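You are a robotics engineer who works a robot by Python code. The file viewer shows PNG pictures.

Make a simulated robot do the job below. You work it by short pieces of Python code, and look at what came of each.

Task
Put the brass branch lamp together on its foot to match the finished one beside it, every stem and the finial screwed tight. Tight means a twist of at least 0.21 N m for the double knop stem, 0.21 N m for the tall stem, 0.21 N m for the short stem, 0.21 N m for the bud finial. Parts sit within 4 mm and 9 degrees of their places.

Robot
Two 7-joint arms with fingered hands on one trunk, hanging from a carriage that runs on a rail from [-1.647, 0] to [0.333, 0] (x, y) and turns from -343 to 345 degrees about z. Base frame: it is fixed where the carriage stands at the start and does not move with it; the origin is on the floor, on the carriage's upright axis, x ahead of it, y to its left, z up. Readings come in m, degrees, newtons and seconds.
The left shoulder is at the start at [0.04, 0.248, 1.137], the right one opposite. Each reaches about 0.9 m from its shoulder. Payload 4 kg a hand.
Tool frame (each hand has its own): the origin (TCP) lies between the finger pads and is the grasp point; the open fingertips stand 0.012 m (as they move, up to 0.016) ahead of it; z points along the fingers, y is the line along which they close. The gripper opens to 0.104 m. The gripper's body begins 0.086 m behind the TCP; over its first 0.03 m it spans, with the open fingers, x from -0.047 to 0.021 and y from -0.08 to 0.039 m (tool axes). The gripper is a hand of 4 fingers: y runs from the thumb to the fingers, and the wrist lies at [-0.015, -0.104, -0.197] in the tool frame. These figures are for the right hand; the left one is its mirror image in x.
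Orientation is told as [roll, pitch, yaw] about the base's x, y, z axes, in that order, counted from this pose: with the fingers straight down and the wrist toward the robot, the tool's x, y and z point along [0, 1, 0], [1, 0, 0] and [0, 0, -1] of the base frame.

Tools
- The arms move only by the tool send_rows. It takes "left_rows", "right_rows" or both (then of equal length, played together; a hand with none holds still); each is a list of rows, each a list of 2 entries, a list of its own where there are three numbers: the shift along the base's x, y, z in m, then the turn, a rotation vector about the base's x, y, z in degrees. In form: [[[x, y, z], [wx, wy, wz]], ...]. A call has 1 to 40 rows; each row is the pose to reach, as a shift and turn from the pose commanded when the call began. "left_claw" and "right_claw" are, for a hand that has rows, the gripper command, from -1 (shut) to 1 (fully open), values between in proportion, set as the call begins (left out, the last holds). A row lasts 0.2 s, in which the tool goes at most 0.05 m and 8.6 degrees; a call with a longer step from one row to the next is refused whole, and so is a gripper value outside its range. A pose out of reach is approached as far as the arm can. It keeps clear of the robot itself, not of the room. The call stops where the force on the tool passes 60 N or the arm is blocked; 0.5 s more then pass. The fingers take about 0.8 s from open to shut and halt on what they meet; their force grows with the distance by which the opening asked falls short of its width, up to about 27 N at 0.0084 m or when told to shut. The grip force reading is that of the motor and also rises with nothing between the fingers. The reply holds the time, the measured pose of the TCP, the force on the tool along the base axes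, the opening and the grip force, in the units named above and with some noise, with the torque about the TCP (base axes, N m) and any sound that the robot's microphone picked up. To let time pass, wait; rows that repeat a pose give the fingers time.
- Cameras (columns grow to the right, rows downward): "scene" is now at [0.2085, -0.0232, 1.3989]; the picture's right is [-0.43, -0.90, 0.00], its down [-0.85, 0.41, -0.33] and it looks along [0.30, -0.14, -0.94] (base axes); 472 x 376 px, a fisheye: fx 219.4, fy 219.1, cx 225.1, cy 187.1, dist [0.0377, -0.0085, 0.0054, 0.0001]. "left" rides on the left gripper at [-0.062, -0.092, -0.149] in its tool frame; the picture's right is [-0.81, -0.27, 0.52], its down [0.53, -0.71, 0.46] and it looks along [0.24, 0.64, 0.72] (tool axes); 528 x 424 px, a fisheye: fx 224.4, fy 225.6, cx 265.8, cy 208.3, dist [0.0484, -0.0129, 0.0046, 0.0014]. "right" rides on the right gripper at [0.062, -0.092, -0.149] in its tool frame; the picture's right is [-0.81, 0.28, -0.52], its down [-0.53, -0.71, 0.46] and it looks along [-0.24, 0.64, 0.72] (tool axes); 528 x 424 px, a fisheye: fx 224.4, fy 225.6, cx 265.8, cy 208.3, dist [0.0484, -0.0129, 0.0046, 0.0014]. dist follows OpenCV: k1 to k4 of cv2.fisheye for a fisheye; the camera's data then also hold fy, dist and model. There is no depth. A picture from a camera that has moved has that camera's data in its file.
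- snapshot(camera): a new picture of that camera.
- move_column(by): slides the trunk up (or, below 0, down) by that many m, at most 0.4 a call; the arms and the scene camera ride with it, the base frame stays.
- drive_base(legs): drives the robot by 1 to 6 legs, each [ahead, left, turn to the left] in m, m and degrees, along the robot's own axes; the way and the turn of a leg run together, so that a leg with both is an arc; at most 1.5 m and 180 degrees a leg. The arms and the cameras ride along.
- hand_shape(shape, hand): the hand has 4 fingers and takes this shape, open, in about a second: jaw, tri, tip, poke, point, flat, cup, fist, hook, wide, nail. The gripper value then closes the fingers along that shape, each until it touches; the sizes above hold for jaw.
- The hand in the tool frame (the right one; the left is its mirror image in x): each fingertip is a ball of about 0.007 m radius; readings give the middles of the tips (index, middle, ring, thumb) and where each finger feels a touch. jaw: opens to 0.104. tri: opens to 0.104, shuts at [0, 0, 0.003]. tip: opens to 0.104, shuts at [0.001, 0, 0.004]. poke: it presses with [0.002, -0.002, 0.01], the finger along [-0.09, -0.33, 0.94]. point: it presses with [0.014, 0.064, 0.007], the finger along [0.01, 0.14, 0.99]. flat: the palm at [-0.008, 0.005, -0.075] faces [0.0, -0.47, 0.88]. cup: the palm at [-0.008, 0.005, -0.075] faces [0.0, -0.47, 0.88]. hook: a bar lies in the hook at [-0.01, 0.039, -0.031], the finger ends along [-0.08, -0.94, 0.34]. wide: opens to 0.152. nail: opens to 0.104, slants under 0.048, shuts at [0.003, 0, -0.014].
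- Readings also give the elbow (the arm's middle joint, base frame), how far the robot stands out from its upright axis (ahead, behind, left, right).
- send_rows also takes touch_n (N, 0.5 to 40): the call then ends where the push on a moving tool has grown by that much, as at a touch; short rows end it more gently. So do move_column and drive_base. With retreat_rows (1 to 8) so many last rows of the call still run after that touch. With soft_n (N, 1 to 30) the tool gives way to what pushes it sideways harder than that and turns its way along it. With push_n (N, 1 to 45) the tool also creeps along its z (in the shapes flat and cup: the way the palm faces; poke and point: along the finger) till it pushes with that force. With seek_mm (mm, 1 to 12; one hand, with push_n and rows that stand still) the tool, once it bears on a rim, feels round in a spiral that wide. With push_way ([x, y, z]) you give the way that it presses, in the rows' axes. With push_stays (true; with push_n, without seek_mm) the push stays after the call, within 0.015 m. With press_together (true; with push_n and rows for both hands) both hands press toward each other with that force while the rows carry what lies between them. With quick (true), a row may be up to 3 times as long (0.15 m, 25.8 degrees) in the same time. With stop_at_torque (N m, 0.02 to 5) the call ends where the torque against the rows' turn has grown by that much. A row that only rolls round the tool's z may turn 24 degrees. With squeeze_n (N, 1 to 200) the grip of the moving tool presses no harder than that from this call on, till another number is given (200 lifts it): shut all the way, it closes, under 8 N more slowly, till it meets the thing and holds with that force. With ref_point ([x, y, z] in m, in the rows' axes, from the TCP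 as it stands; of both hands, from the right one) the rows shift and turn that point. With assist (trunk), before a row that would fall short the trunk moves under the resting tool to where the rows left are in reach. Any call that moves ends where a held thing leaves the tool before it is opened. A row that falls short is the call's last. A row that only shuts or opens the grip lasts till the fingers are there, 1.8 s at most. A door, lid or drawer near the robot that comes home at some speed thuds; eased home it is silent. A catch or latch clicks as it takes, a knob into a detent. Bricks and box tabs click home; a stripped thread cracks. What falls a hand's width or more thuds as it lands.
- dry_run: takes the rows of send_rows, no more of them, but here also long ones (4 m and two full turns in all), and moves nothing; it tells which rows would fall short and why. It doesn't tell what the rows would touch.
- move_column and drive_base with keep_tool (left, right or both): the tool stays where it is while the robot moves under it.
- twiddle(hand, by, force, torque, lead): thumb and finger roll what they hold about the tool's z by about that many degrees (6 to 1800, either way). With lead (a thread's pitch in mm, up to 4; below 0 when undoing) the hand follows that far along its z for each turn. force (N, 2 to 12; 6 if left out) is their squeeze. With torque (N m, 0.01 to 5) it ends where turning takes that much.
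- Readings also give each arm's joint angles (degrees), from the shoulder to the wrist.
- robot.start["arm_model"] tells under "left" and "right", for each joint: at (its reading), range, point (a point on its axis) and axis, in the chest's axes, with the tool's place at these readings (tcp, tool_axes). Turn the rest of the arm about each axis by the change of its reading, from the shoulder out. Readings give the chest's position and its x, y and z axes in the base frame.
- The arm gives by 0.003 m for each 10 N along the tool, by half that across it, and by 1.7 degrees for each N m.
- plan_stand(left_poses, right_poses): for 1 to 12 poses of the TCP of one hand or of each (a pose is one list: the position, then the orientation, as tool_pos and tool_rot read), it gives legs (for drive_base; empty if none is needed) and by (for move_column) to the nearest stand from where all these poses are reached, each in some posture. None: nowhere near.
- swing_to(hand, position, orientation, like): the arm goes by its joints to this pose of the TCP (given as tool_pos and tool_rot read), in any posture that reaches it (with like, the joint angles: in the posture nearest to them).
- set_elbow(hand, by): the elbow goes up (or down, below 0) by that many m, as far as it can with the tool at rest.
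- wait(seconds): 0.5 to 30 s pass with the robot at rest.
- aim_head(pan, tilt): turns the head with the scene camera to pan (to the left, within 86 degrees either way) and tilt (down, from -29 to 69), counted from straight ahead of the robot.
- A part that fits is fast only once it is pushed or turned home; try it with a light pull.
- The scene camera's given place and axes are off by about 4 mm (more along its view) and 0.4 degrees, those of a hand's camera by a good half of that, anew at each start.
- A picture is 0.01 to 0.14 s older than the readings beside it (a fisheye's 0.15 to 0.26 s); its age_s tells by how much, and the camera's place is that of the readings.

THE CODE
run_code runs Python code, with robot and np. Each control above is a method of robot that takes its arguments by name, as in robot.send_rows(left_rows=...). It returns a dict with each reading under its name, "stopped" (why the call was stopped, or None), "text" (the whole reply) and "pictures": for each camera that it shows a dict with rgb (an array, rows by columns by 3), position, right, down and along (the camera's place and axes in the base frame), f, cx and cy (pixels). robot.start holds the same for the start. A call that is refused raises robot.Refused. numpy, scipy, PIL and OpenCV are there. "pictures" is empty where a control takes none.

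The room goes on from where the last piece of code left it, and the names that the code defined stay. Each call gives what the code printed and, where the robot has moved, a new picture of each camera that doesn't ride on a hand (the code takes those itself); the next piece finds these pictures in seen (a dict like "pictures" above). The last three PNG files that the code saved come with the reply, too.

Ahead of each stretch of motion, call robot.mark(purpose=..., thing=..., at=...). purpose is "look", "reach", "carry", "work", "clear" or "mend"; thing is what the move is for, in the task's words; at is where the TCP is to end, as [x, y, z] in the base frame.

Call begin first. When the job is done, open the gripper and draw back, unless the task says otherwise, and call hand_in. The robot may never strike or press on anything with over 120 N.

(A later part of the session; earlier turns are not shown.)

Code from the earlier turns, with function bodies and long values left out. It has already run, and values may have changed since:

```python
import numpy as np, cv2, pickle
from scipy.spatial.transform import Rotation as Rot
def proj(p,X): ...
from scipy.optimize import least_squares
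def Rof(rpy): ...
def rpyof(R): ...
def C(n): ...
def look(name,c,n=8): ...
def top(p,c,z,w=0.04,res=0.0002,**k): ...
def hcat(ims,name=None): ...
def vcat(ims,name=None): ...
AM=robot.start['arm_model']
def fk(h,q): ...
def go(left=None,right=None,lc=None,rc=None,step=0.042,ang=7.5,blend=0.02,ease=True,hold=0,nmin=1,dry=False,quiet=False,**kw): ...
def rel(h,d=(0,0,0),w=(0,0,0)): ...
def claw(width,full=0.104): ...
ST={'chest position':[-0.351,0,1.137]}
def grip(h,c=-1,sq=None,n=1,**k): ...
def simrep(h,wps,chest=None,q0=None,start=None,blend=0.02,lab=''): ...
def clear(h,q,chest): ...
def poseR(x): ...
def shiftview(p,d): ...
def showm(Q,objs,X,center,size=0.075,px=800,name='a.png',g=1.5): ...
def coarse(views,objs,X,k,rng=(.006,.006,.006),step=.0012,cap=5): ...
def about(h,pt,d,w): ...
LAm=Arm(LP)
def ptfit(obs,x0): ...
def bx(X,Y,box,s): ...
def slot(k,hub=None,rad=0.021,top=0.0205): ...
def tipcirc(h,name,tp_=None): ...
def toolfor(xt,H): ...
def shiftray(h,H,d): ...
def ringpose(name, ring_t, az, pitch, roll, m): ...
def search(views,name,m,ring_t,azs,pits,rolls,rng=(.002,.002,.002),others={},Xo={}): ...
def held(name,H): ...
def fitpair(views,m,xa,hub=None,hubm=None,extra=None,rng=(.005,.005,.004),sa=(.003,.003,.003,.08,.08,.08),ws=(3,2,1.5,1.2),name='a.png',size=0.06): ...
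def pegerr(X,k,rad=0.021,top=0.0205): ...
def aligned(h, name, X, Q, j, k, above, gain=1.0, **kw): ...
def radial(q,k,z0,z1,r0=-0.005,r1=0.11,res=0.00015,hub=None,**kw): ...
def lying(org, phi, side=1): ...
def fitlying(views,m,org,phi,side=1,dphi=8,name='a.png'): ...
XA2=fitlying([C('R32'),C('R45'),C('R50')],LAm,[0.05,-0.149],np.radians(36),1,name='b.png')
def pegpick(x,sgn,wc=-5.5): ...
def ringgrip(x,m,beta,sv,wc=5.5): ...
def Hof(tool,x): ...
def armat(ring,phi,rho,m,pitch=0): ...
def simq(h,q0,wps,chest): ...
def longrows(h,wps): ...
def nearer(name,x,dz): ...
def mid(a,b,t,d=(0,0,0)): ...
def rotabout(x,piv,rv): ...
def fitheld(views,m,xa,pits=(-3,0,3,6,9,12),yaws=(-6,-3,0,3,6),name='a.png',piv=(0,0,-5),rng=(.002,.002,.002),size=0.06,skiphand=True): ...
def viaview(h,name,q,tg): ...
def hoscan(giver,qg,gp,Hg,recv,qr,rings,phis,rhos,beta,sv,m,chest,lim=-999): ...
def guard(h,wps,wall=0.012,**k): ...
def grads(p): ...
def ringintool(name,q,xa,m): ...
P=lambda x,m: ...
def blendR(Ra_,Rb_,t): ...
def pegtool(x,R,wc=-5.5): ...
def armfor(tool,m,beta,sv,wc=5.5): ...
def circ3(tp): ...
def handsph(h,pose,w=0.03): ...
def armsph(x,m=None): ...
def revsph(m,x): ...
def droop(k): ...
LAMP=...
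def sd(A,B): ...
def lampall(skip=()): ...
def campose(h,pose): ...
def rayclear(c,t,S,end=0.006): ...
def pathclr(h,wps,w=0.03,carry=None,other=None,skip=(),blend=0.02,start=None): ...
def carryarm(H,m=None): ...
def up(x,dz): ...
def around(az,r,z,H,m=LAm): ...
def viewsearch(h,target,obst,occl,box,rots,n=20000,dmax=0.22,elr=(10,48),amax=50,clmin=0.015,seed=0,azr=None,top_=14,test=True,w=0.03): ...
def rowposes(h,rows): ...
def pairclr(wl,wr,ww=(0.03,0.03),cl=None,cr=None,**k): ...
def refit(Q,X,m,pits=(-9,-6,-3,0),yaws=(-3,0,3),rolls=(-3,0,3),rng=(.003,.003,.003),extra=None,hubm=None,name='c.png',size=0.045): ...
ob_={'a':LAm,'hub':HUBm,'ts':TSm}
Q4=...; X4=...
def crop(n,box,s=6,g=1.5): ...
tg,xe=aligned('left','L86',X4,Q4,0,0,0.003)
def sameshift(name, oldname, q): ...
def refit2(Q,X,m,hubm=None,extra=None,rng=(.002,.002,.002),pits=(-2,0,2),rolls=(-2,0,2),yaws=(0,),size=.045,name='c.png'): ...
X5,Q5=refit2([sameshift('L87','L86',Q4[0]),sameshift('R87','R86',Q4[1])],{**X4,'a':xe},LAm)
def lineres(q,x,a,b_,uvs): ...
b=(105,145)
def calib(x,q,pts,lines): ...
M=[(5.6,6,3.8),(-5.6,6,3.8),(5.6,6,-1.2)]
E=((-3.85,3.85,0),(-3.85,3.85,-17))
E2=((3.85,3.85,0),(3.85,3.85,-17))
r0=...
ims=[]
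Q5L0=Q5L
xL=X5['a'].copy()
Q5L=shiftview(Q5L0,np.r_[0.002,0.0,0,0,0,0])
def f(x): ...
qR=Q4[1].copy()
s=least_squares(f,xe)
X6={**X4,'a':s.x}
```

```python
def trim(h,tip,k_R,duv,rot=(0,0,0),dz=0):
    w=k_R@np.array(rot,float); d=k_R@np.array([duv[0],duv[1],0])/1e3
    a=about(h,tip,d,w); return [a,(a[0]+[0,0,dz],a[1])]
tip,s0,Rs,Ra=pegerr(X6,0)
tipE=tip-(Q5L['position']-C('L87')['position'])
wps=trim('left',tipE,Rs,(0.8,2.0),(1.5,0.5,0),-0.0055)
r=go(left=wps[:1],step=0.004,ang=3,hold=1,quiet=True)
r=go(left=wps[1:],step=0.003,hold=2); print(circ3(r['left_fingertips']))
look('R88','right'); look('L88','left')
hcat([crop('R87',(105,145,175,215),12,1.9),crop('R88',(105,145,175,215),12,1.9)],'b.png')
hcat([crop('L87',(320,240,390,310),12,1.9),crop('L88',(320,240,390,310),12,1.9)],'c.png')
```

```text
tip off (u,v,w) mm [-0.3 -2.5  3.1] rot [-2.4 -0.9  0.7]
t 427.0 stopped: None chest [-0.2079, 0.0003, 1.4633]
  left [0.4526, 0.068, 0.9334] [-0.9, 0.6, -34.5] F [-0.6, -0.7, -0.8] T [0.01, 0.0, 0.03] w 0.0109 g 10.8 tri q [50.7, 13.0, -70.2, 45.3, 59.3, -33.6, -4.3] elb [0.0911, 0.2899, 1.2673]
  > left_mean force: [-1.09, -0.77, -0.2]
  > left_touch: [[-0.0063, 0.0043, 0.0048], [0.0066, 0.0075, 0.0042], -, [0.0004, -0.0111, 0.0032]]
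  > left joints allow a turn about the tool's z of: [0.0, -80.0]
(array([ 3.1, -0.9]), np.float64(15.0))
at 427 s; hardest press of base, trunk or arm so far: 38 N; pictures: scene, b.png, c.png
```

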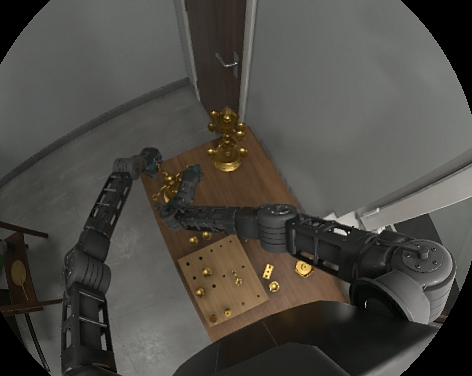

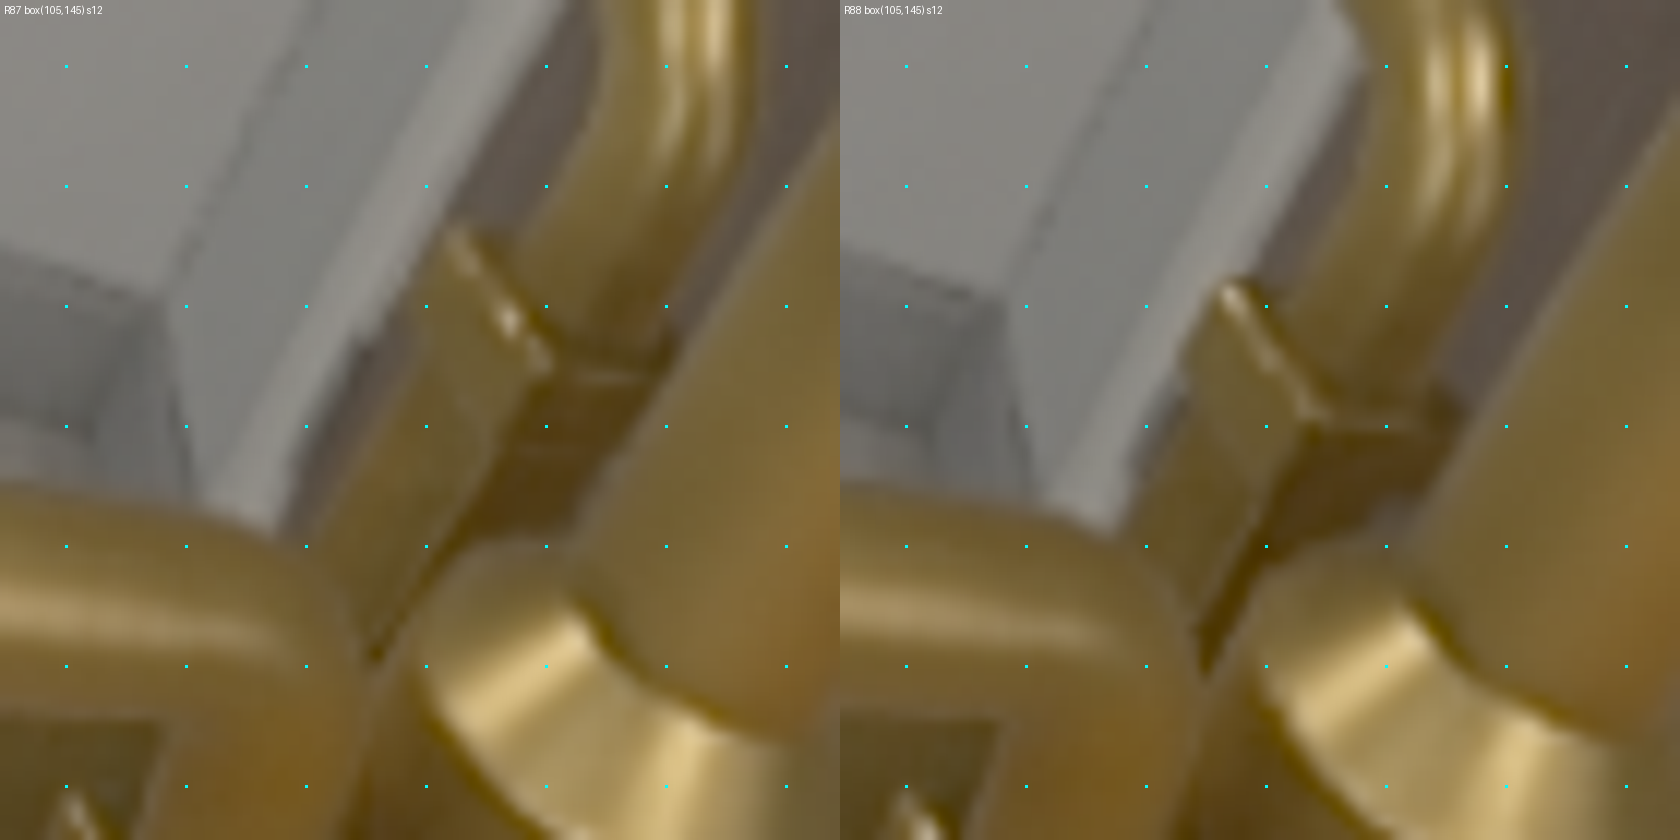

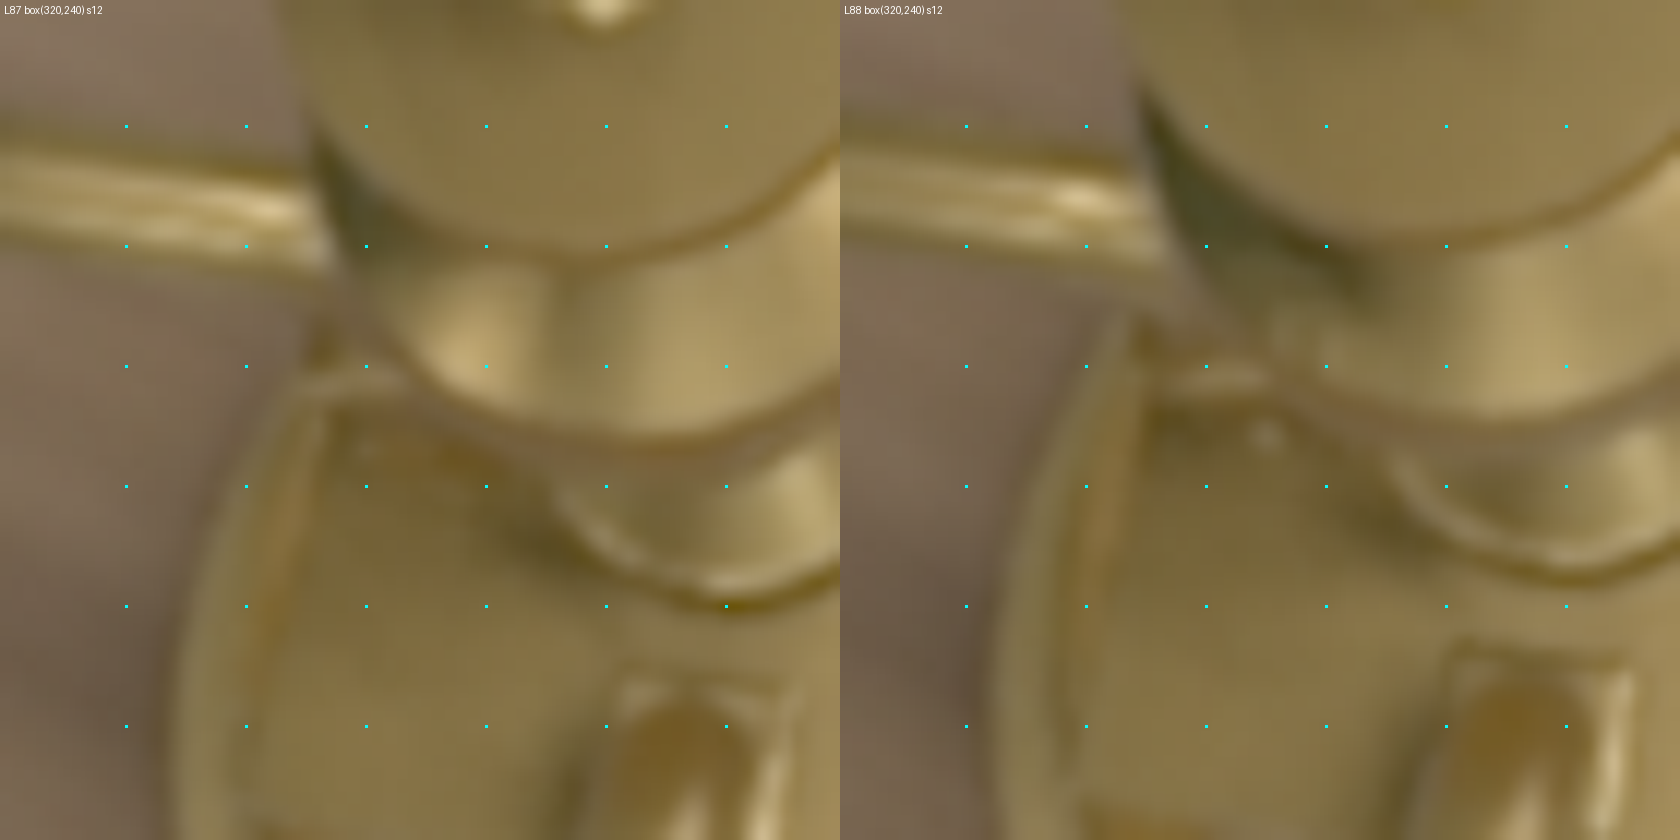

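```python
def reuse(q,name):
    n={k:q[k] for k in('position','right','down','along','f','fy','cx','cy','dist','cam','model') if k in q}; n['rgb']=C(name)['rgb']; return n
def anchor(q,obs,Xs,keys=('hub',),rng=(.003,.003,0)):
    Xv=coarse([q],obs,Xs,keys[0],rng=rng,step=.0003); return shiftview(q,np.r_[np.array(Xs[keys[0]][:3])-Xv[keys[0]][:3],0,0,0])
xe2=X6['a'].copy(); xe2=rotabout(xe2,(0,0,-18),[1.5,.5,0]); xe2[:3]+=Rs@[0.0008,0.002,-0.0055]
X7={**X4,'a':xe2}
qR8=reuse(Q4[1],'R88'); qL8=anchor(sameshift('L88','L86',Q4[0]),ob_,X7); print(qL8['position']-C('L88')['position'])
X8,Q8=refit2([qL8,qR8],X7,LAm,rng=(.0014,.0014,.0021),pits=(-2,0,2),rolls=(-2,0,2)); pegerr(X8,0)
top(Q8[0],[0.3728,0.0396],0.9047,w=0.045,res=0.0001,grid=0.005,g=1.9).save('b.png')
```

```text
[0.0033 0.0001 0.0004]
[(949, 2, 2, 0), (904, 0, 2, 0), (876, 2, 0, 0), (841, -2, 2, 0), (835, 0, 0, 0)]
  a [0.3925 0.0463 0.9218] tilt [ 1.1  1.7 19.5] sd [0.4 0.4 0.4] [0.4 0.3 0.2]
  hub [0.3724 0.0397 0.8849] tilt [ 0.2  0.2 17.9] sd [0.3 0.3 0.4] [0.2 0.2 0.1]
  ts [0.3728 0.0396 0.9047] tilt [0. 0. 0.] sd [1. 1. 1.] [0. 0. 0.]
  pts [(0, 'a', 126, 0.28), (0, 'hub', 144, 0.29), (1, 'a', 127, 0.3), (1, 'hub', 201, 0.18)]
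tip off (u,v,w) mm [-0.3  0.5 -1.6] rot [1.6 1.2 1.6]
at 427 s; hardest press of base, trunk or arm so far: 38 N; pictures: c.png, b.png
```

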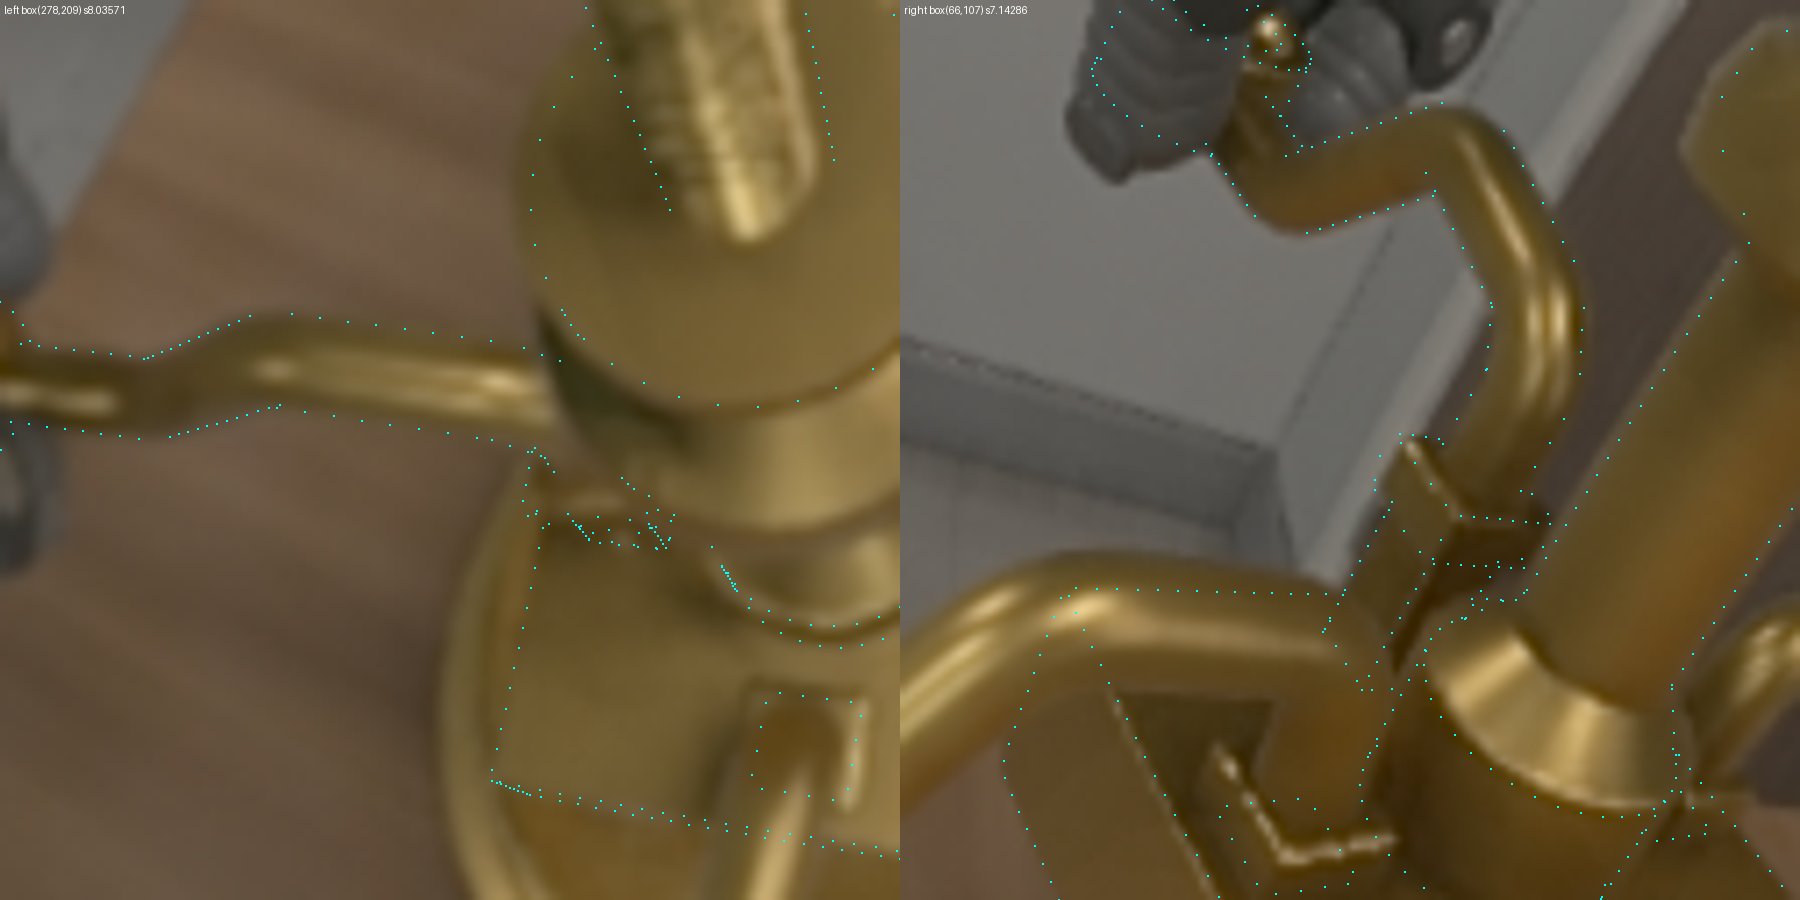

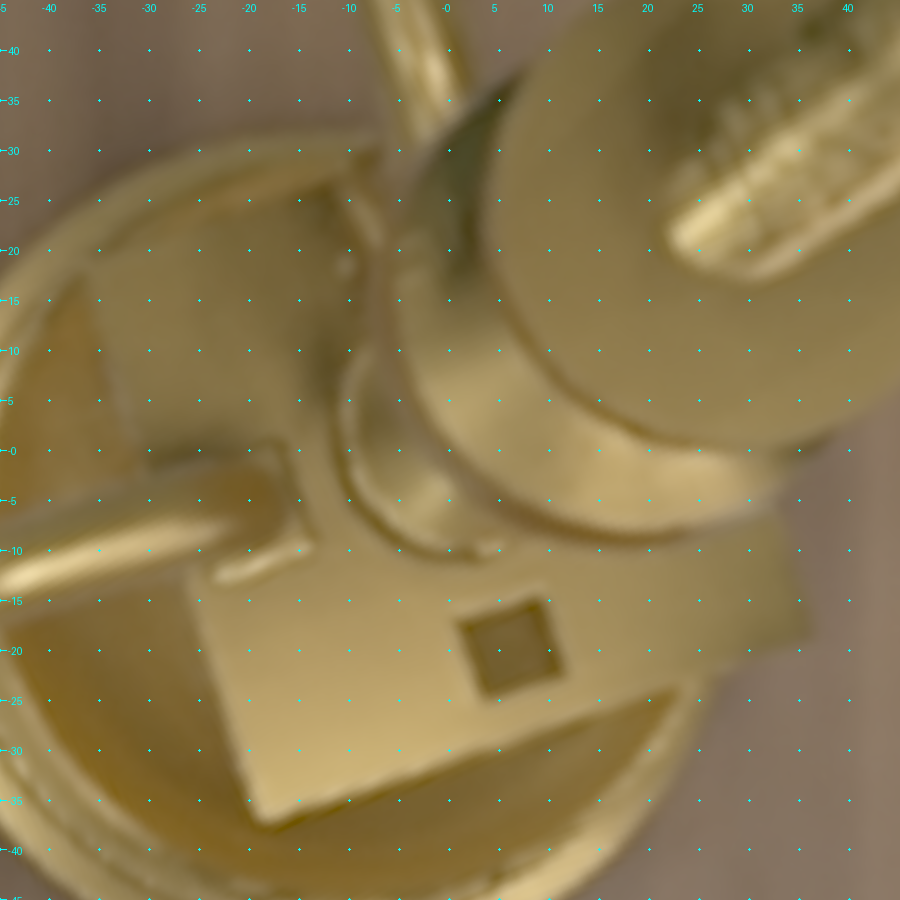

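```python
r=go(left=[rel('left',(0,0,-0.005))],step=0.003,hold=2); print(circ3(r['left_fingertips']))
look('R89','right'); look('L89','left')
X9={**X8,'a':up(X8['a'],-0.004)}
qL9=anchor(sameshift('L89','L88',Q8[0]),ob_,X9)
X9,Q9=refit2([qL9,reuse(Q8[1],'R89')],X9,LAm,rng=(.0007,.0007,.0035),pits=(-2,0,2,4),rolls=(-2,0,2)); pegerr(X9,0)
```

```text
t 428.2 stopped: None chest [-0.2078, 0.0003, 1.4633]
  left [0.4535, 0.0662, 0.928] [-0.9, 0.7, -34.5] F [0.8, 0.9, -0.5] T [0.05, 0.0, 0.01] w 0.0109 g 10.5 tri q [50.5, 12.1, -70.0, 43.5, 60.1, -32.9, -5.8] elb [0.0921, 0.2864, 1.2675]
  > left_mean force: [-0.67, -0.32, -0.22]
  > left_touch: [[-0.0056, 0.0037, 0.0036], [0.0071, 0.0083, 0.0042], -, [0.0009, -0.0106, 0.0027]]
  > left joints allow a turn about the tool's z of: [0.0, 0.0]
(array([ 3.1, -0.9]), np.float64(15.0))
[(928, 0, 0, 0), (923, -2, 2, 0), (919, 0, 2, 0), (912, -2, 0, 0), (904, 2, 0, 0)]
  a [0.393  0.0462 0.9171] tilt [ 0.8  2.2 18.8] sd [0.4 0.4 0.4] [0.4 0.3 0.2]
  hub [0.3724 0.0396 0.885 ] tilt [ 0.2  0.2 18.1] sd [0.3 0.3 0.4] [0.2 0.2 0.1]
  ts [0.3728 0.0396 0.9047] tilt [0. 0. 0.] sd [1. 1. 1.] [0. 0. 0.]
  pts [(0, 'a', 104, 0.26), (0, 'hub', 133, 0.31), (1, 'a', 124, 0.28), (1, 'hub', 195, 0.19)]
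tip off (u,v,w) mm [ 0.   0.4 -6.4] rot [1.5 1.8 0.7]
at 428 s; hardest press of base, trunk or arm so far: 38 N; pictures: scene, c.png
```

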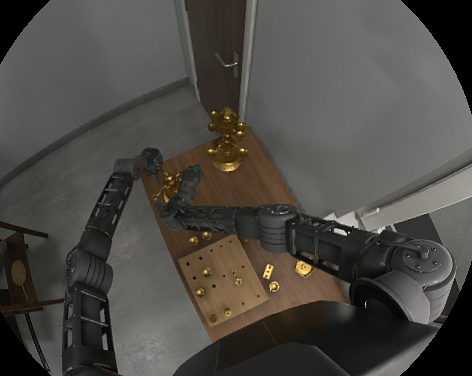

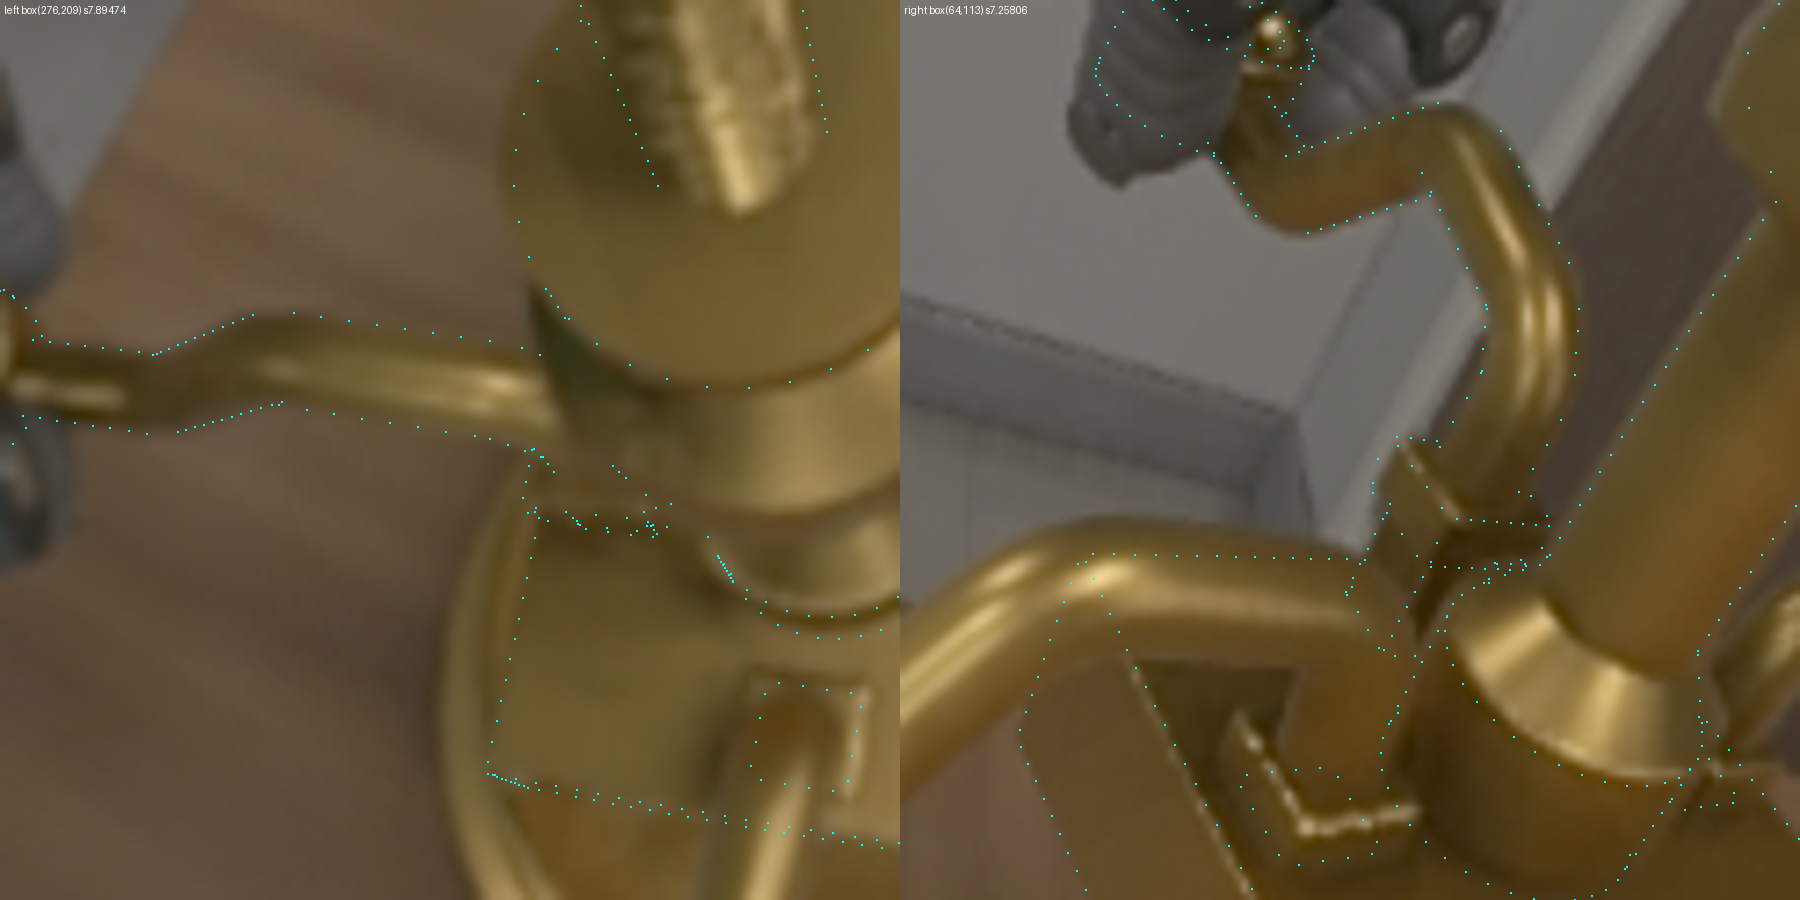

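```python
r=go(left=[rel('left',(0,0,-0.0115))],step=0.004,hold=2); print(circ3(r['left_fingertips']))
look('R90','right'); look('L90','left')
X10={**X9,'a':up(X9['a'],-0.0095)}
qL=anchor(sameshift('L90','L89',Q9[0]),ob_,X10)
X10,Q10=refit2([qL,reuse(Q9[1],'R90')],X10,LAm,rng=(.0007,.0007,.0028),pits=(-2,0,2),rolls=(-2,0,2)); pegerr(X10,0)
print(AM['left']['range'])
```

```text
t 429.8 stopped: None chest [-0.2077, 0.0003, 1.4633]
  left [0.4533, 0.067, 0.9175] [-0.9, 0.6, -34.5] F [0.0, 0.2, -0.3] T [0.01, 0.03, 0.02] w 0.0109 g 10.6 tri q [50.0, 10.5, -69.6, 40.2, 61.5, -31.5, -8.5] elb [0.0921, 0.2769, 1.2641]
  > left_mean force: [-0.12, -0.19, -0.28]
  > left_touch: [[-0.0067, 0.0035, 0.004], [0.0071, 0.0088, 0.004], -, [0.0006, -0.0111, 0.0035]]
  > left joints allow a turn about the tool's z of: [0.0, 0.0]
(array([ 3.1, -0.9]), np.float64(15.0))
[(850, -2, 2, 0), (840, 2, 2, 0), (828, 2, 0, 0), (818, 0, 2, 0), (783, 0, 0, 0)]
  a [0.3934 0.0462 0.9068] tilt [-0.3  2.9 19.4] sd [0.4 0.4 0.4] [0.6 0.3 0.2]
  hub [0.3723 0.0395 0.885 ] tilt [ 0.2  0.2 18. ] sd [0.3 0.3 0.4] [0.2 0.2 0.1]
  ts [0.3728 0.0396 0.9047] tilt [0. 0. 0.] sd [1. 1. 1.] [0. 0. 0.]
  pts [(0, 'a', 104, 0.26), (0, 'hub', 134, 0.33), (1, 'a', 101, 0.3), (1, 'hub', 196, 0.18)]
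tip off (u,v,w) mm [  0.2   0.1 -16.7] rot [0.6 2.8 1.4]
[[-66.0, 170.0], [-23.0, 147.0], [-147.0, 147.0], [2.0, 144.0], [-164.0, 164.0], [-115.0, 115.0], [-172.0, 172.0]]
at 430 s; hardest press of base, trunk or arm so far: 38 N; pictures: scene, c.png
```

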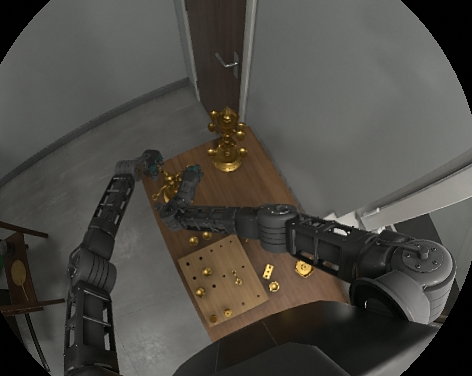

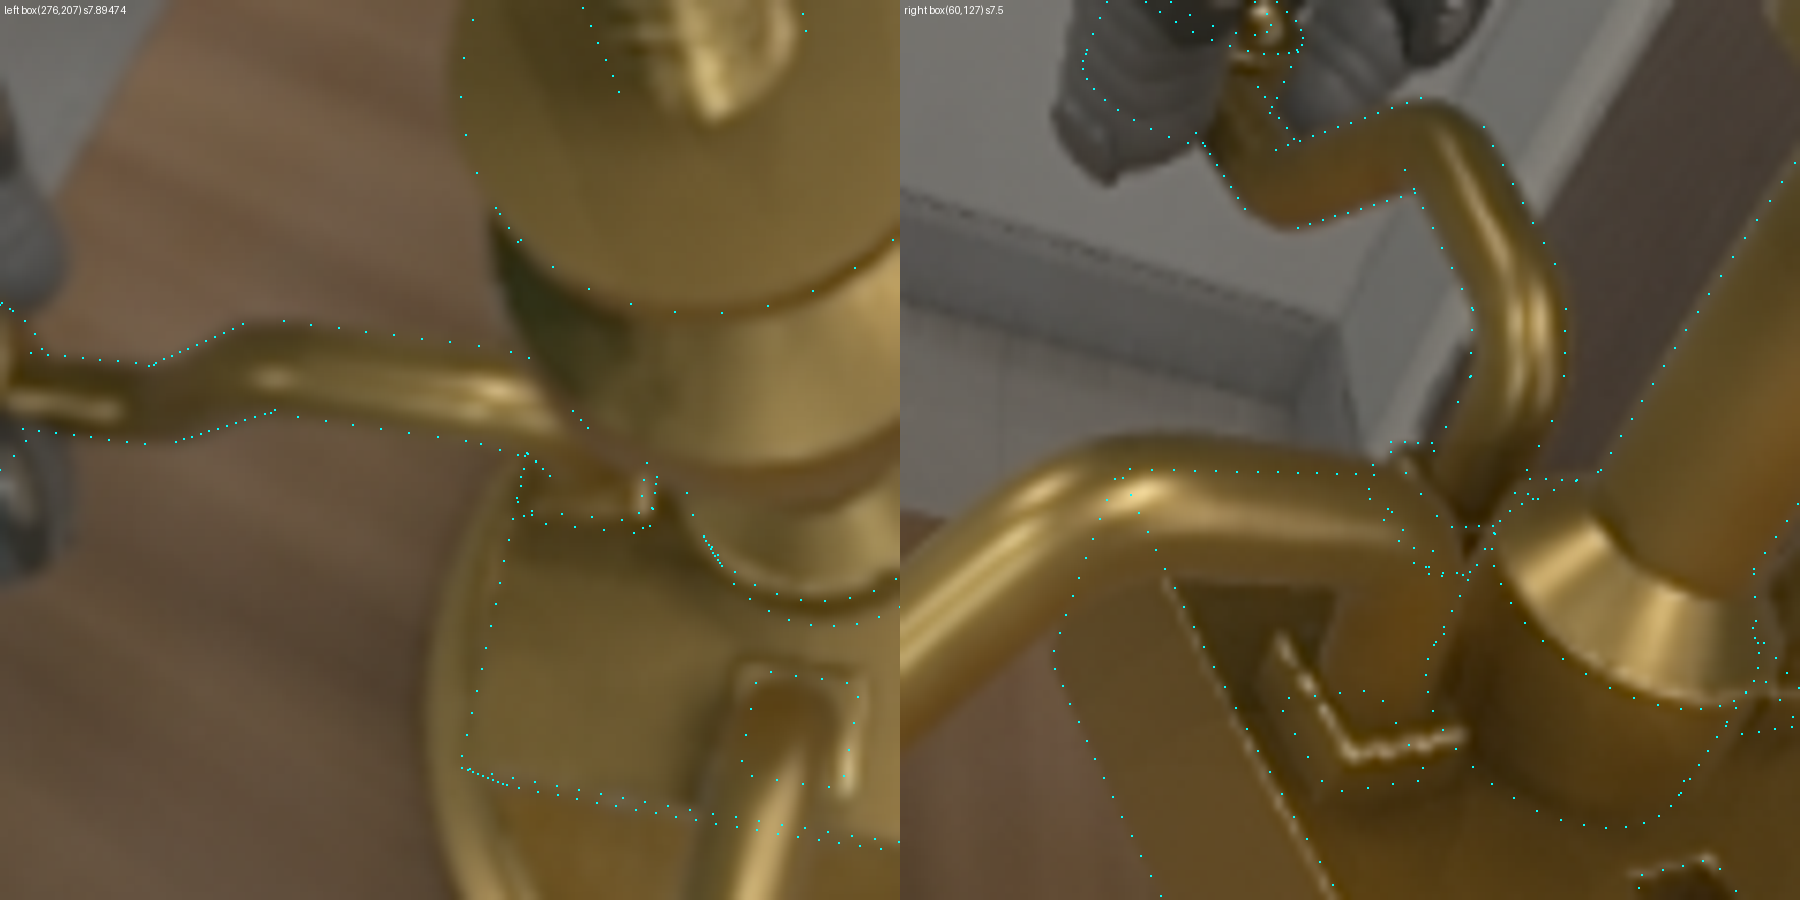

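```python
LAMP['a0']=armsph(droop(0))
print(XA2, np.round(poseR(XA2),2))
for sg in (1,-1):
    g=pegpick(XA2,sg); print(sg,g[0],rpyof(g[1]))
fin={sv:ringgrip(up(slot(2),0.001),LAm,52,sv) for sv in(1,-1)}
for sv in fin: print(sv,fin[sv][0],rpyof(fin[sv][1]))
def solve(h,pose,chest,head=0,n=40,seed=0,show_=6):
    # many IK solutions for one pose; lists those within limits
    g=np.random.default_rng(seed); rg=np.array(AM[h]['range'],float); Rh=Rot.from_rotvec([0,0,head],degrees=True).as_matrix()
    P=Rh.T@(pose[0]-chest); Rt=Rh.T@pose[1]; out=[]
    for i in range(n):
        q0=g.uniform(rg[:,0]*.7,rg[:,1]*.7); q0=np.clip(q0,rg[:,0]+5,rg[:,1]-5)
        def f(q):
            p,R,_,_=fk(h,q); return np.r_[(p-P)*10,Rot.from_matrix(Rt@R.T).as_rotvec()]
        s=least_squares(f,q0,bounds=(rg[:,0]+3,rg[:,1]-3),x_scale=50,max_nfev=60)
        if s.cost<1e-6:
            e=Rh@fk(h,s.x)[2][3]+chest; out.append((np.minimum(s.x-rg[:,0],rg[:,1]-s.x).min(),s.x,e))
    out.sort(key=lambda t:-t[0])
    for m_,q,e in out[:show_]: print('   m%d'%m_,np.round(q),np.round(e,2))
    return out
for bx_ in(-0.207,-0.35,-0.45):
    ch=np.array([bx_,0,1.4633]); print('base',bx_)
    print('  left fin sv+1'); solve('left',fin[1],ch,n=14,show_=3)
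    print('  right pick +1'); solve('right',pegpick(XA2,1),ch,n=14,show_=3)
print(AM['right']['range'])
```

```text
[ 0.0494 -0.1524  0.7629  1.388   1.0661  0.7317] [[ 0.8   0.05  0.6 ]
 [ 0.6  -0.19 -0.78]
 [ 0.08  0.98 -0.18]]
1 [ 0.0458 -0.1482  0.7674] [ 0.     -4.3274 36.7416]
-1 [ 0.0458 -0.1482  0.7674] [   0.        4.3274 -143.2584]
1 [0.2854 0.0117 0.9147] [   0.     0.  -110.3]
-1 [0.2854 0.0117 0.9147] [  0.    0.  145.7]
base -0.207
  left fin sv+1
   m38 [ 56.  15. -92.  54. -70.  54.  92.] [0.1  0.3  1.28]
   m37 [ 57.  15. -93.  54. 112. -53. -89.] [0.1  0.3  1.29]
   m36 [ 47.  14. -72.  54. -88.  62.  94.] [0.07 0.3  1.25]
  right pick +1
   m51 [-14.  37. -50.  90. -22. -15.  45.] [-0.21 -0.43  1.19]
   m48 [-17.  35. -45.  90. -13. -14.  33.] [-0.23 -0.42  1.19]
   m36 [-30.  17. -19.  90.  37. -19. -41.] [-0.3  -0.33  1.18]
base -0.35
  left fin sv+1
  right pick +1
   m57 [ 11.  34. -63.  75.   8. -13.  29.] [-0.24 -0.41  1.19]
   m55 [  8.  33. -57.  75.  16. -14.  18.] [-0.25 -0.4   1.18]
   m53 [  5.  30. -51.  75.  23. -15.   5.] [-0.27 -0.39  1.17]
base -0.45
  left fin sv+1
  right pick +1
   m50 [ 38.  27. -94.  55.  -8.  -5.  73.] [-0.22 -0.37  1.22]
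   m50 [ 32.  27. -83.  55.  33.  -6.  22.] [-0.24 -0.37  1.21]
   m47 [  41.   27. -100.   55.  -27.   -5.   96.] [-0.22 -0.37  1.23]
[[-66.0, 170.0], [-23.0, 147.0], [-147.0, 147.0], [2.0, 144.0], [-164.0, 164.0], [-115.0, 115.0], [-172.0, 172.0]]
at 430 s; hardest press of base, trunk or arm so far: 38 N; pictures: none, as the robot has not moved
```

```python
gp=pegpick(XA2,1); Hg2=Hof(gp,XA2)
qL0=np.array(ST['left_joint angles']); qR0=np.array(ST['right_joint angles'])
for bx_ in (-0.207,-0.33,-0.42):
    ch=np.array([bx_,0,1.4633]); print('base',bx_)
    # left: lift and come back to a neutral pose with yaw -100
    ln=(np.array([bx_+0.42,0.10,1.0]),Rof([0,0,-100]))
    qL=simrep('left',[(np.array([bx_+0.66,0.067,0.98]),Rof([0,0,-34])),(np.array([bx_+0.58,0.15,1.0]),Rof([0,0,-60])),ln],chest=ch,q0=qL0)
    qR=simrep('right',[(np.array([bx_+0.45,-0.12,0.93]),Rof([0,-10,-30])),(gp[0]+[0,0,0.06],Rof([0,0,20])),gp],chest=ch,q0=qR0)
    for ring in ([bx_+0.36,0.0,0.88],[bx_+0.44,0.0,0.88],[bx_+0.40,0.07,0.88]):
      for phi in (130,150,170,190):
        for rho in (35,55):
            x=armat(ring,phi,rho,LAm); g=toolfor(x,Hg2); rc_=ringgrip(x,LAm,52,1)
            q1,m1,a1,e1=simq('right',qR,[(gp[0]+[0,0.02,0.06],gp[1]),g],ch); q2,m2,a2,e2=simq('left',qL,[(rc_[0]-rc_[1][:,2]*0.04,rc_[1]),rc_],ch)
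            if m1>5 and m2>5: print(np.round(ring,2),phi,rho,'giver',round(m1),round(a1),np.round(q1),np.round(e1[-1],2),round(clear('right',q1,ch)[0],3),'recv',round(m2),round(a2),np.round(q2),np.round(e2[-1],2))
```

```text
base -0.207
 left clr wall/table/lamp [0.533 0.223 0.237] end elbow [0.016 0.452 1.287] q [ 44.  44. -73.  97.  89. -56. -61.] margin j2 33
 right clr wall/table/lamp [-0.064  0.066  0.214] end elbow [-0.101 -0.456  1.221] q [ 15.  45. -92.  90. -46. -28.  96.] margin j2 14
[0.15 0.   0.88] 150 35 giver 6 19 [  56.   23. -131.   57. -158.  -55.  133.] [ 0.08 -0.35  1.28] 0.02 recv 16 56 [  42.   -0.  -73.   23.  111.  -95. -156.] [0.06 0.22 1.23]
base -0.33
 left clr wall/table/lamp [0.533 0.223 0.273] end elbow [-0.107  0.452  1.287] q [ 44.  44. -73.  97.  89. -56. -61.] margin j2 33
 right clr wall/table/lamp [0.015 0.066 0.304] end elbow [-0.181 -0.427  1.214] q [ 23.  39. -85.  78. -25. -16.  78.] margin j2 14
[0.03 0.   0.88] 150 35 giver 45 0 [ 18.  22. -46.  57. -66.  68. -12.] [-0.18 -0.35  1.18] 0.057 recv 16 56 [  42.   -0.  -73.   23.  111.  -95. -156.] [-0.07  0.22  1.23]
[0.03 0.   0.88] 170 35 giver 15 0 [ 38.   4. -59.  17. -66.  88. -29.] [-0.08 -0.25  1.22] 0.127 recv 32 55 [  32.   17.  -67.   52.  115.  -76. -140.] [-0.11  0.32  1.2 ]
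base -0.42
 left clr wall/table/lamp [0.519 0.223 0.319] end elbow [-0.197  0.452  1.287] q [ 44.  44. -73.  97.  89. -56. -61.] margin j2 33
 right clr wall/table/lamp [0.049 0.066 0.304] end elbow [-0.22  -0.388  1.216] q [ 33.  31. -88.  62.  -4.  -8.  63.] margin j2 14
[-0.06  0.    0.88] 150 35 giver 49 0 [ 24.  26. -62.  57. -51.  62. -16.] [-0.24 -0.37  1.19] 0.064 recv 16 56 [  42.   -0.  -73.   23.  111.  -95. -156.] [-0.16  0.22  1.23]
[-0.06  0.    0.88] 170 35 giver 15 0 [ 41.   5. -76.  17. -49.  86. -30.] [-0.16 -0.25  1.22] 0.126 recv 32 55 [  32.   17.  -67.   52.  115.  -76. -140.] [-0.2   0.32  1.2 ]
at 430 s; hardest press of base, trunk or arm so far: 38 N; pictures: none, as the robot has not moved
```

```python
bx_=-0.44; ch=np.array([bx_,0,1.4633])
ln=(np.array([bx_+0.42,0.10,1.0]),Rof([0,0,-100]))
qL=simrep('left',[(np.array([bx_+0.66,0.067,0.98]),Rof([0,0,-34])),(np.array([bx_+0.58,0.15,1.0]),Rof([0,0,-60])),ln],chest=ch,q0=qL0)
qR=simrep('right',[(np.array([bx_+0.45,-0.12,0.93]),Rof([0,-10,-30])),(gp[0]+[0,0,0.06],Rof([0,0,20])),gp],chest=ch,q0=qR0)
out=[]
for ring in ([bx_+0.30,0.0,0.90],[bx_+0.36,0.0,0.90],[bx_+0.34,-0.05,0.90],[bx_+0.36,0.0,0.94]):
  for phi in (150,162,174):
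    for rho in (22,35,48):
      for pit in (-20,0,20):
        x=armat(ring,phi,rho,LAm,pit); g=toolfor(x,Hg2); rc_=ringgrip(x,LAm,52,1)
        q2,m2,a2,e2=simq('left',qL,[(rc_[0]-rc_[1][:,2]*0.04,rc_[1]),rc_],ch)
        if m2<12: continue
        q1,m1,a1,e1=simq('right',qR,[(gp[0]+[0,0.02,0.06],gp[1]),g],ch)
        if m1>12: out.append((min(m1,m2),np.round(np.array(ring)-[bx_,0,0],2),phi,rho,pit,'giver',round(m1),np.round(q1),np.round(e1[-1],2),'recv',round(m2),np.round(q2),np.round(e2[-1],2),round(sd(handsph('left',rc_,.036),handsph('right',g,.005)),3)))
out.sort(key=lambda t:-t[0])
for o in out[:25]: print(*o[1:])
```

```text
left clr wall/table/lamp [0.513 0.223 0.33 ] end elbow [-0.217  0.452  1.287] q [ 44.  44. -73.  97.  89. -56. -61.] margin j2 33
 right clr wall/table/lamp [0.056 0.066 0.304] end elbow [-0.227 -0.376  1.219] q [ 35.  29. -90.  58.   1.  -6.  59.] margin j2 14
[ 0.34 -0.05  0.9 ] 162 22 20 giver 47 [ 21.  33. -56.  66. -58.  68. -36.] [-0.28 -0.41  1.2 ] recv 46 [  35.   24.  -78.   80.   94.  -55. -126.] [-0.22  0.35  1.21] 0.032
[0.36 0.   0.94] 162 22 20 giver 52 [ 26.  32. -60.  72. -59.  63. -28.] [-0.26 -0.4   1.21] recv 46 [  37.   32.  -75.   88.   97.  -59. -125.] [-0.22  0.39  1.23] 0.032
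[0.3 0.  0.9] 162 22 20 giver 52 [ 16.  33. -57.  75. -63.  61. -32.] [-0.3  -0.4   1.19] recv 43 [  31.   34.  -79.   91.   93.  -53. -126.] [-0.25  0.4   1.22] 0.032
[0.36 0.   0.9 ] 162 22 20 giver 50 [ 25.  27. -59.  62. -59.  65. -34.] [-0.26 -0.37  1.2 ] recv 41 [  34.   29.  -75.   80.   98.  -58. -131.] [-0.22  0.38  1.22] 0.032
[0.3 0.  0.9] 174 35 0 giver 40 [ 37.  23. -80.  53. -49.  75. -20.] [-0.21 -0.35  1.22] recv 40 [  25.   29.  -68.   76.  114.  -65. -132.] [-0.26  0.38  1.2 ] 0.032
[0.36 0.   0.94] 174 22 20 giver 40 [ 35.  26. -66.  60. -58.  75. -33.] [-0.22 -0.36  1.22] recv 42 [  34.   36.  -75.   94.   93.  -49. -115.] [-0.24  0.41  1.23] 0.032
[0.3 0.  0.9] 174 22 20 giver 44 [ 26.  28. -64.  65. -62.  71. -36.] [-0.26 -0.37  1.2 ] recv 39 [  29.   37.  -80.   96.   89.  -42. -115.] [-0.26  0.42  1.22] 0.032
[0.3 0.  0.9] 162 22 0 giver 38 [ 21.  23. -59.  52. -52.  77. -30.] [-0.27 -0.35  1.18] recv 45 [  34.   25.  -77.   76.  103.  -69. -120.] [-0.22  0.36  1.21] 0.032
[0.36 0.   0.9 ] 174 22 20 giver 38 [ 35.  19. -67.  47. -58.  77. -41.] [-0.21 -0.33  1.21] recv 45 [  32.   32.  -75.   86.   95.  -48. -121.] [-0.24  0.4   1.22] 0.032
[0.36 0.   0.94] 150 22 20 giver 52 [ 15.  37. -53.  83. -62.  51. -23.] [-0.31 -0.42  1.2 ] recv 37 [  39.   28.  -76.   82.   99.  -69. -135.] [-0.2   0.37  1.24] 0.032
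[0.3 0.  0.9] 150 22 20 giver 52 [  5.  35. -49.  84. -65.  50. -29.] [-0.35 -0.42  1.19] recv 37 [  34.   30.  -79.   86.   96.  -63. -135.] [-0.23  0.38  1.22] 0.032
[ 0.34 -0.05  0.9 ] 174 22 20 giver 37 [ 31.  27. -64.  54. -58.  78. -41.] [-0.23 -0.37  1.21] recv 45 [  32.   27.  -79.   86.   89.  -44. -114.] [-0.23  0.37  1.21] 0.032
[ 0.34 -0.05  0.9 ] 150 22 20 giver 52 [ 10.  37. -48.  76. -59.  57. -33.] [-0.33 -0.43  1.2 ] recv 36 [  37.   19.  -79.   74.   97.  -65. -136.] [-0.2   0.33  1.22] 0.032
[0.3 0.  0.9] 162 35 0 giver 51 [ 28.  31. -73.  65. -50.  64. -15.] [-0.25 -0.39  1.21] recv 36 [  30.   23.  -71.   68.  113.  -76. -136.] [-0.24  0.35  1.2 ] 0.032
[0.36 0.   0.94] 162 22 0 giver 36 [ 29.  22. -61.  49. -49.  79. -26.] [-0.23 -0.35  1.2 ] recv 38 [  40.   22.  -74.   71.  106.  -76. -119.] [-0.19  0.34  1.23] 0.032
[0.3 0.  0.9] 150 22 0 giver 48 [ 10.  27. -48.  64. -53.  67. -28.] [-0.33 -0.38  1.17] recv 35 [  38.   20.  -79.   70.  103.  -79. -127.] [-0.2   0.33  1.22] 0.032
[0.36 0.   0.94] 174 35 0 giver 35 [ 44.  19. -82.  46. -45.  80. -18.] [-0.18 -0.33  1.24] recv 44 [  31.   27.  -66.   72.  116.  -70. -128.] [-0.23  0.37  1.21] 0.032
[ 0.34 -0.05  0.9 ] 162 35 0 giver 43 [ 33.  30. -73.  55. -46.  72. -20.] [-0.23 -0.39  1.22] recv 35 [  35.   12.  -71.   53.  113.  -78. -137.] [-0.21  0.29  1.2 ] 0.032
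[0.36 0.   0.94] 174 35 20 giver 52 [ 43.  33. -81.  73. -57.  61. -18.] [-0.2  -0.4   1.26] recv 34 [  28.   34.  -67.   86.  108.  -55. -138.] [-0.26  0.41  1.22] 0.032
[0.36 0.   0.94] 162 35 0 giver 48 [ 37.  29. -75.  62. -46.  67. -12.] [-0.22 -0.38  1.23] recv 33 [  37.   21.  -69.   63.  115.  -81. -134.] [-0.2   0.34  1.22] 0.032
[ 0.34 -0.05  0.9 ] 174 35 20 giver 52 [ 37.  35. -78.  69. -58.  63. -25.] [-0.22 -0.41  1.24] recv 33 [  26.   26.  -70.   79.  106.  -52. -139.] [-0.26  0.36  1.19] 0.032
[0.36 0.   0.9 ] 150 22 20 giver 52 [ 15.  31. -52.  73. -61.  54. -30.] [-0.31 -0.4   1.19] recv 32 [  38.   24.  -76.   74.   99.  -68. -140.] [-0.21  0.35  1.22] 0.032
[0.36 0.   0.9 ] 162 35 0 giver 44 [ 36.  23. -75.  49. -46.  71. -19.] [-0.21 -0.35  1.22] recv 31 [  36.   15.  -69.   51.  114.  -83. -141.] [-0.2   0.31  1.21] 0.032
[ 0.34 -0.05  0.9 ] 174 35 0 giver 31 [ 41.  20. -81.  39. -46.  84. -26.] [-0.19 -0.33  1.23] recv 41 [  29.   18.  -68.   64.  113.  -67. -131.] [-0.23  0.32  1.19] 0.032
[0.3 0.  0.9] 174 35 20 giver 52 [ 35.  35. -80.  77. -62.  56. -19.] [-0.23 -0.41  1.23] recv 31 [  22.   36.  -70.   88.  107.  -50. -141.] [-0.29  0.41  1.21] 0.032
at 430 s; hardest press of base, trunk or arm so far: 38 N; pictures: none, as the robot has not moved
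```

```python
l1=rel('left',(0,0,0.045)); l2=(np.array([0.44,0.15,1.0]),Rof([0,0,-60]))
simrep('left',[l1,l2]); pathclr('left',[l1,l2],0.033,skip=('a0',))
robot.mark(purpose="clear",thing="long arm in the front hole",at=[float(x) for x in l2[0]])
r=grip('left',claw(0.033))
go(left=[l1,l2],dry=True)
r=go(left=[l1,l2],hold=1)
look('R91','right')
X11={**X10}; X11,Q11=refit2([reuse(Q10[1],'R91')],X11,LAm,rng=(0,0,.002),pits=(-2,0,2,4),rolls=(0,),size=0.09); pegerr(X11,0)
```

```text
left clr wall/table/lamp [0.534 0.223 0.237] end elbow [0.081 0.366 1.289] q [ 52.  26. -63.  55.  85. -49. -48.] margin j2 34
left hand-lamp/fin/zmin[/load-lamp/zmin][/other] [0.035 0.166 0.905] at [0. 0. 0.]
t 431.4 stopped: None chest [-0.2077, 0.0003, 1.4633]
  left [0.4533, 0.0672, 0.9171] [-0.9, 0.7, -34.5] F [0.7, -0.1, 0.3] T [0.01, 0.01, -0.03] w 0.0328 g 0.0 tri q [50.0, 10.5, -69.5, 40.1, 61.6, -31.5, -8.7] elb [0.0921, 0.2769, 1.2641]
  > left_mean force: [0.16, -0.17, 0.19]
  > left joints allow a turn about the tool's z of: [0.0, 0.0]
  tips [[-0.0094, 0.0226, 0.0035], [0.0089, 0.0242, 0.0042], [0.0246, -0.0073, -0.0557], [0.0006, -0.0243, 0.0033]]
6 rows: every row is in reach
left fingertips at the last pose, as now bent (base frame): [[0.444, 0.126, 0.995], [0.461, 0.134, 0.995], [0.459, 0.169, 1.056], [0.429, 0.171, 0.996]]
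t 433.1 stopped: None chest [-0.2079, -0.0003, 1.4637]
  left [0.4407, 0.1506, 1.001] [0.4, -0.1, -59.7] F [-0.3, -0.9, -0.1] T [-0.02, 0.0, -0.01] w 0.0329 g 0.1 tri q [52.5, 27.5, -64.5, 56.7, 85.7, -48.1, -46.9] elb [0.0853, 0.3695, 1.2927]
  > left joints allow a turn about the tool's z of: [30.0, -140.0]
[(436, 0, 4, 0), (433, 0, 2, 0), (409, 0, 0, 0), (361, 0, -2, 0)]
  a [0.3933 0.0463 0.9089] tilt [-3.3  5.5 20. ] sd [0.8 0.5 0.6] [0.9 0.4 0.4]
  hub [0.3724 0.0392 0.885 ] tilt [ 0.2  0.3 18.1] sd [0.4 0.4 0.4] [0.2 0.2 0.2]
  ts [0.3728 0.0396 0.9047] tilt [0. 0. 0.] sd [1. 1. 1.] [0. 0. 0.]
  pts [(0, 'a', 92, 0.38), (0, 'hub', 204, 0.21)]
tip off (u,v,w) mm [ -0.9  -0.2 -14.4] rot [-1.3  6.3  2. ]
at 433 s; hardest press of base, trunk or arm so far: 38 N; pictures: scene, c.png
```

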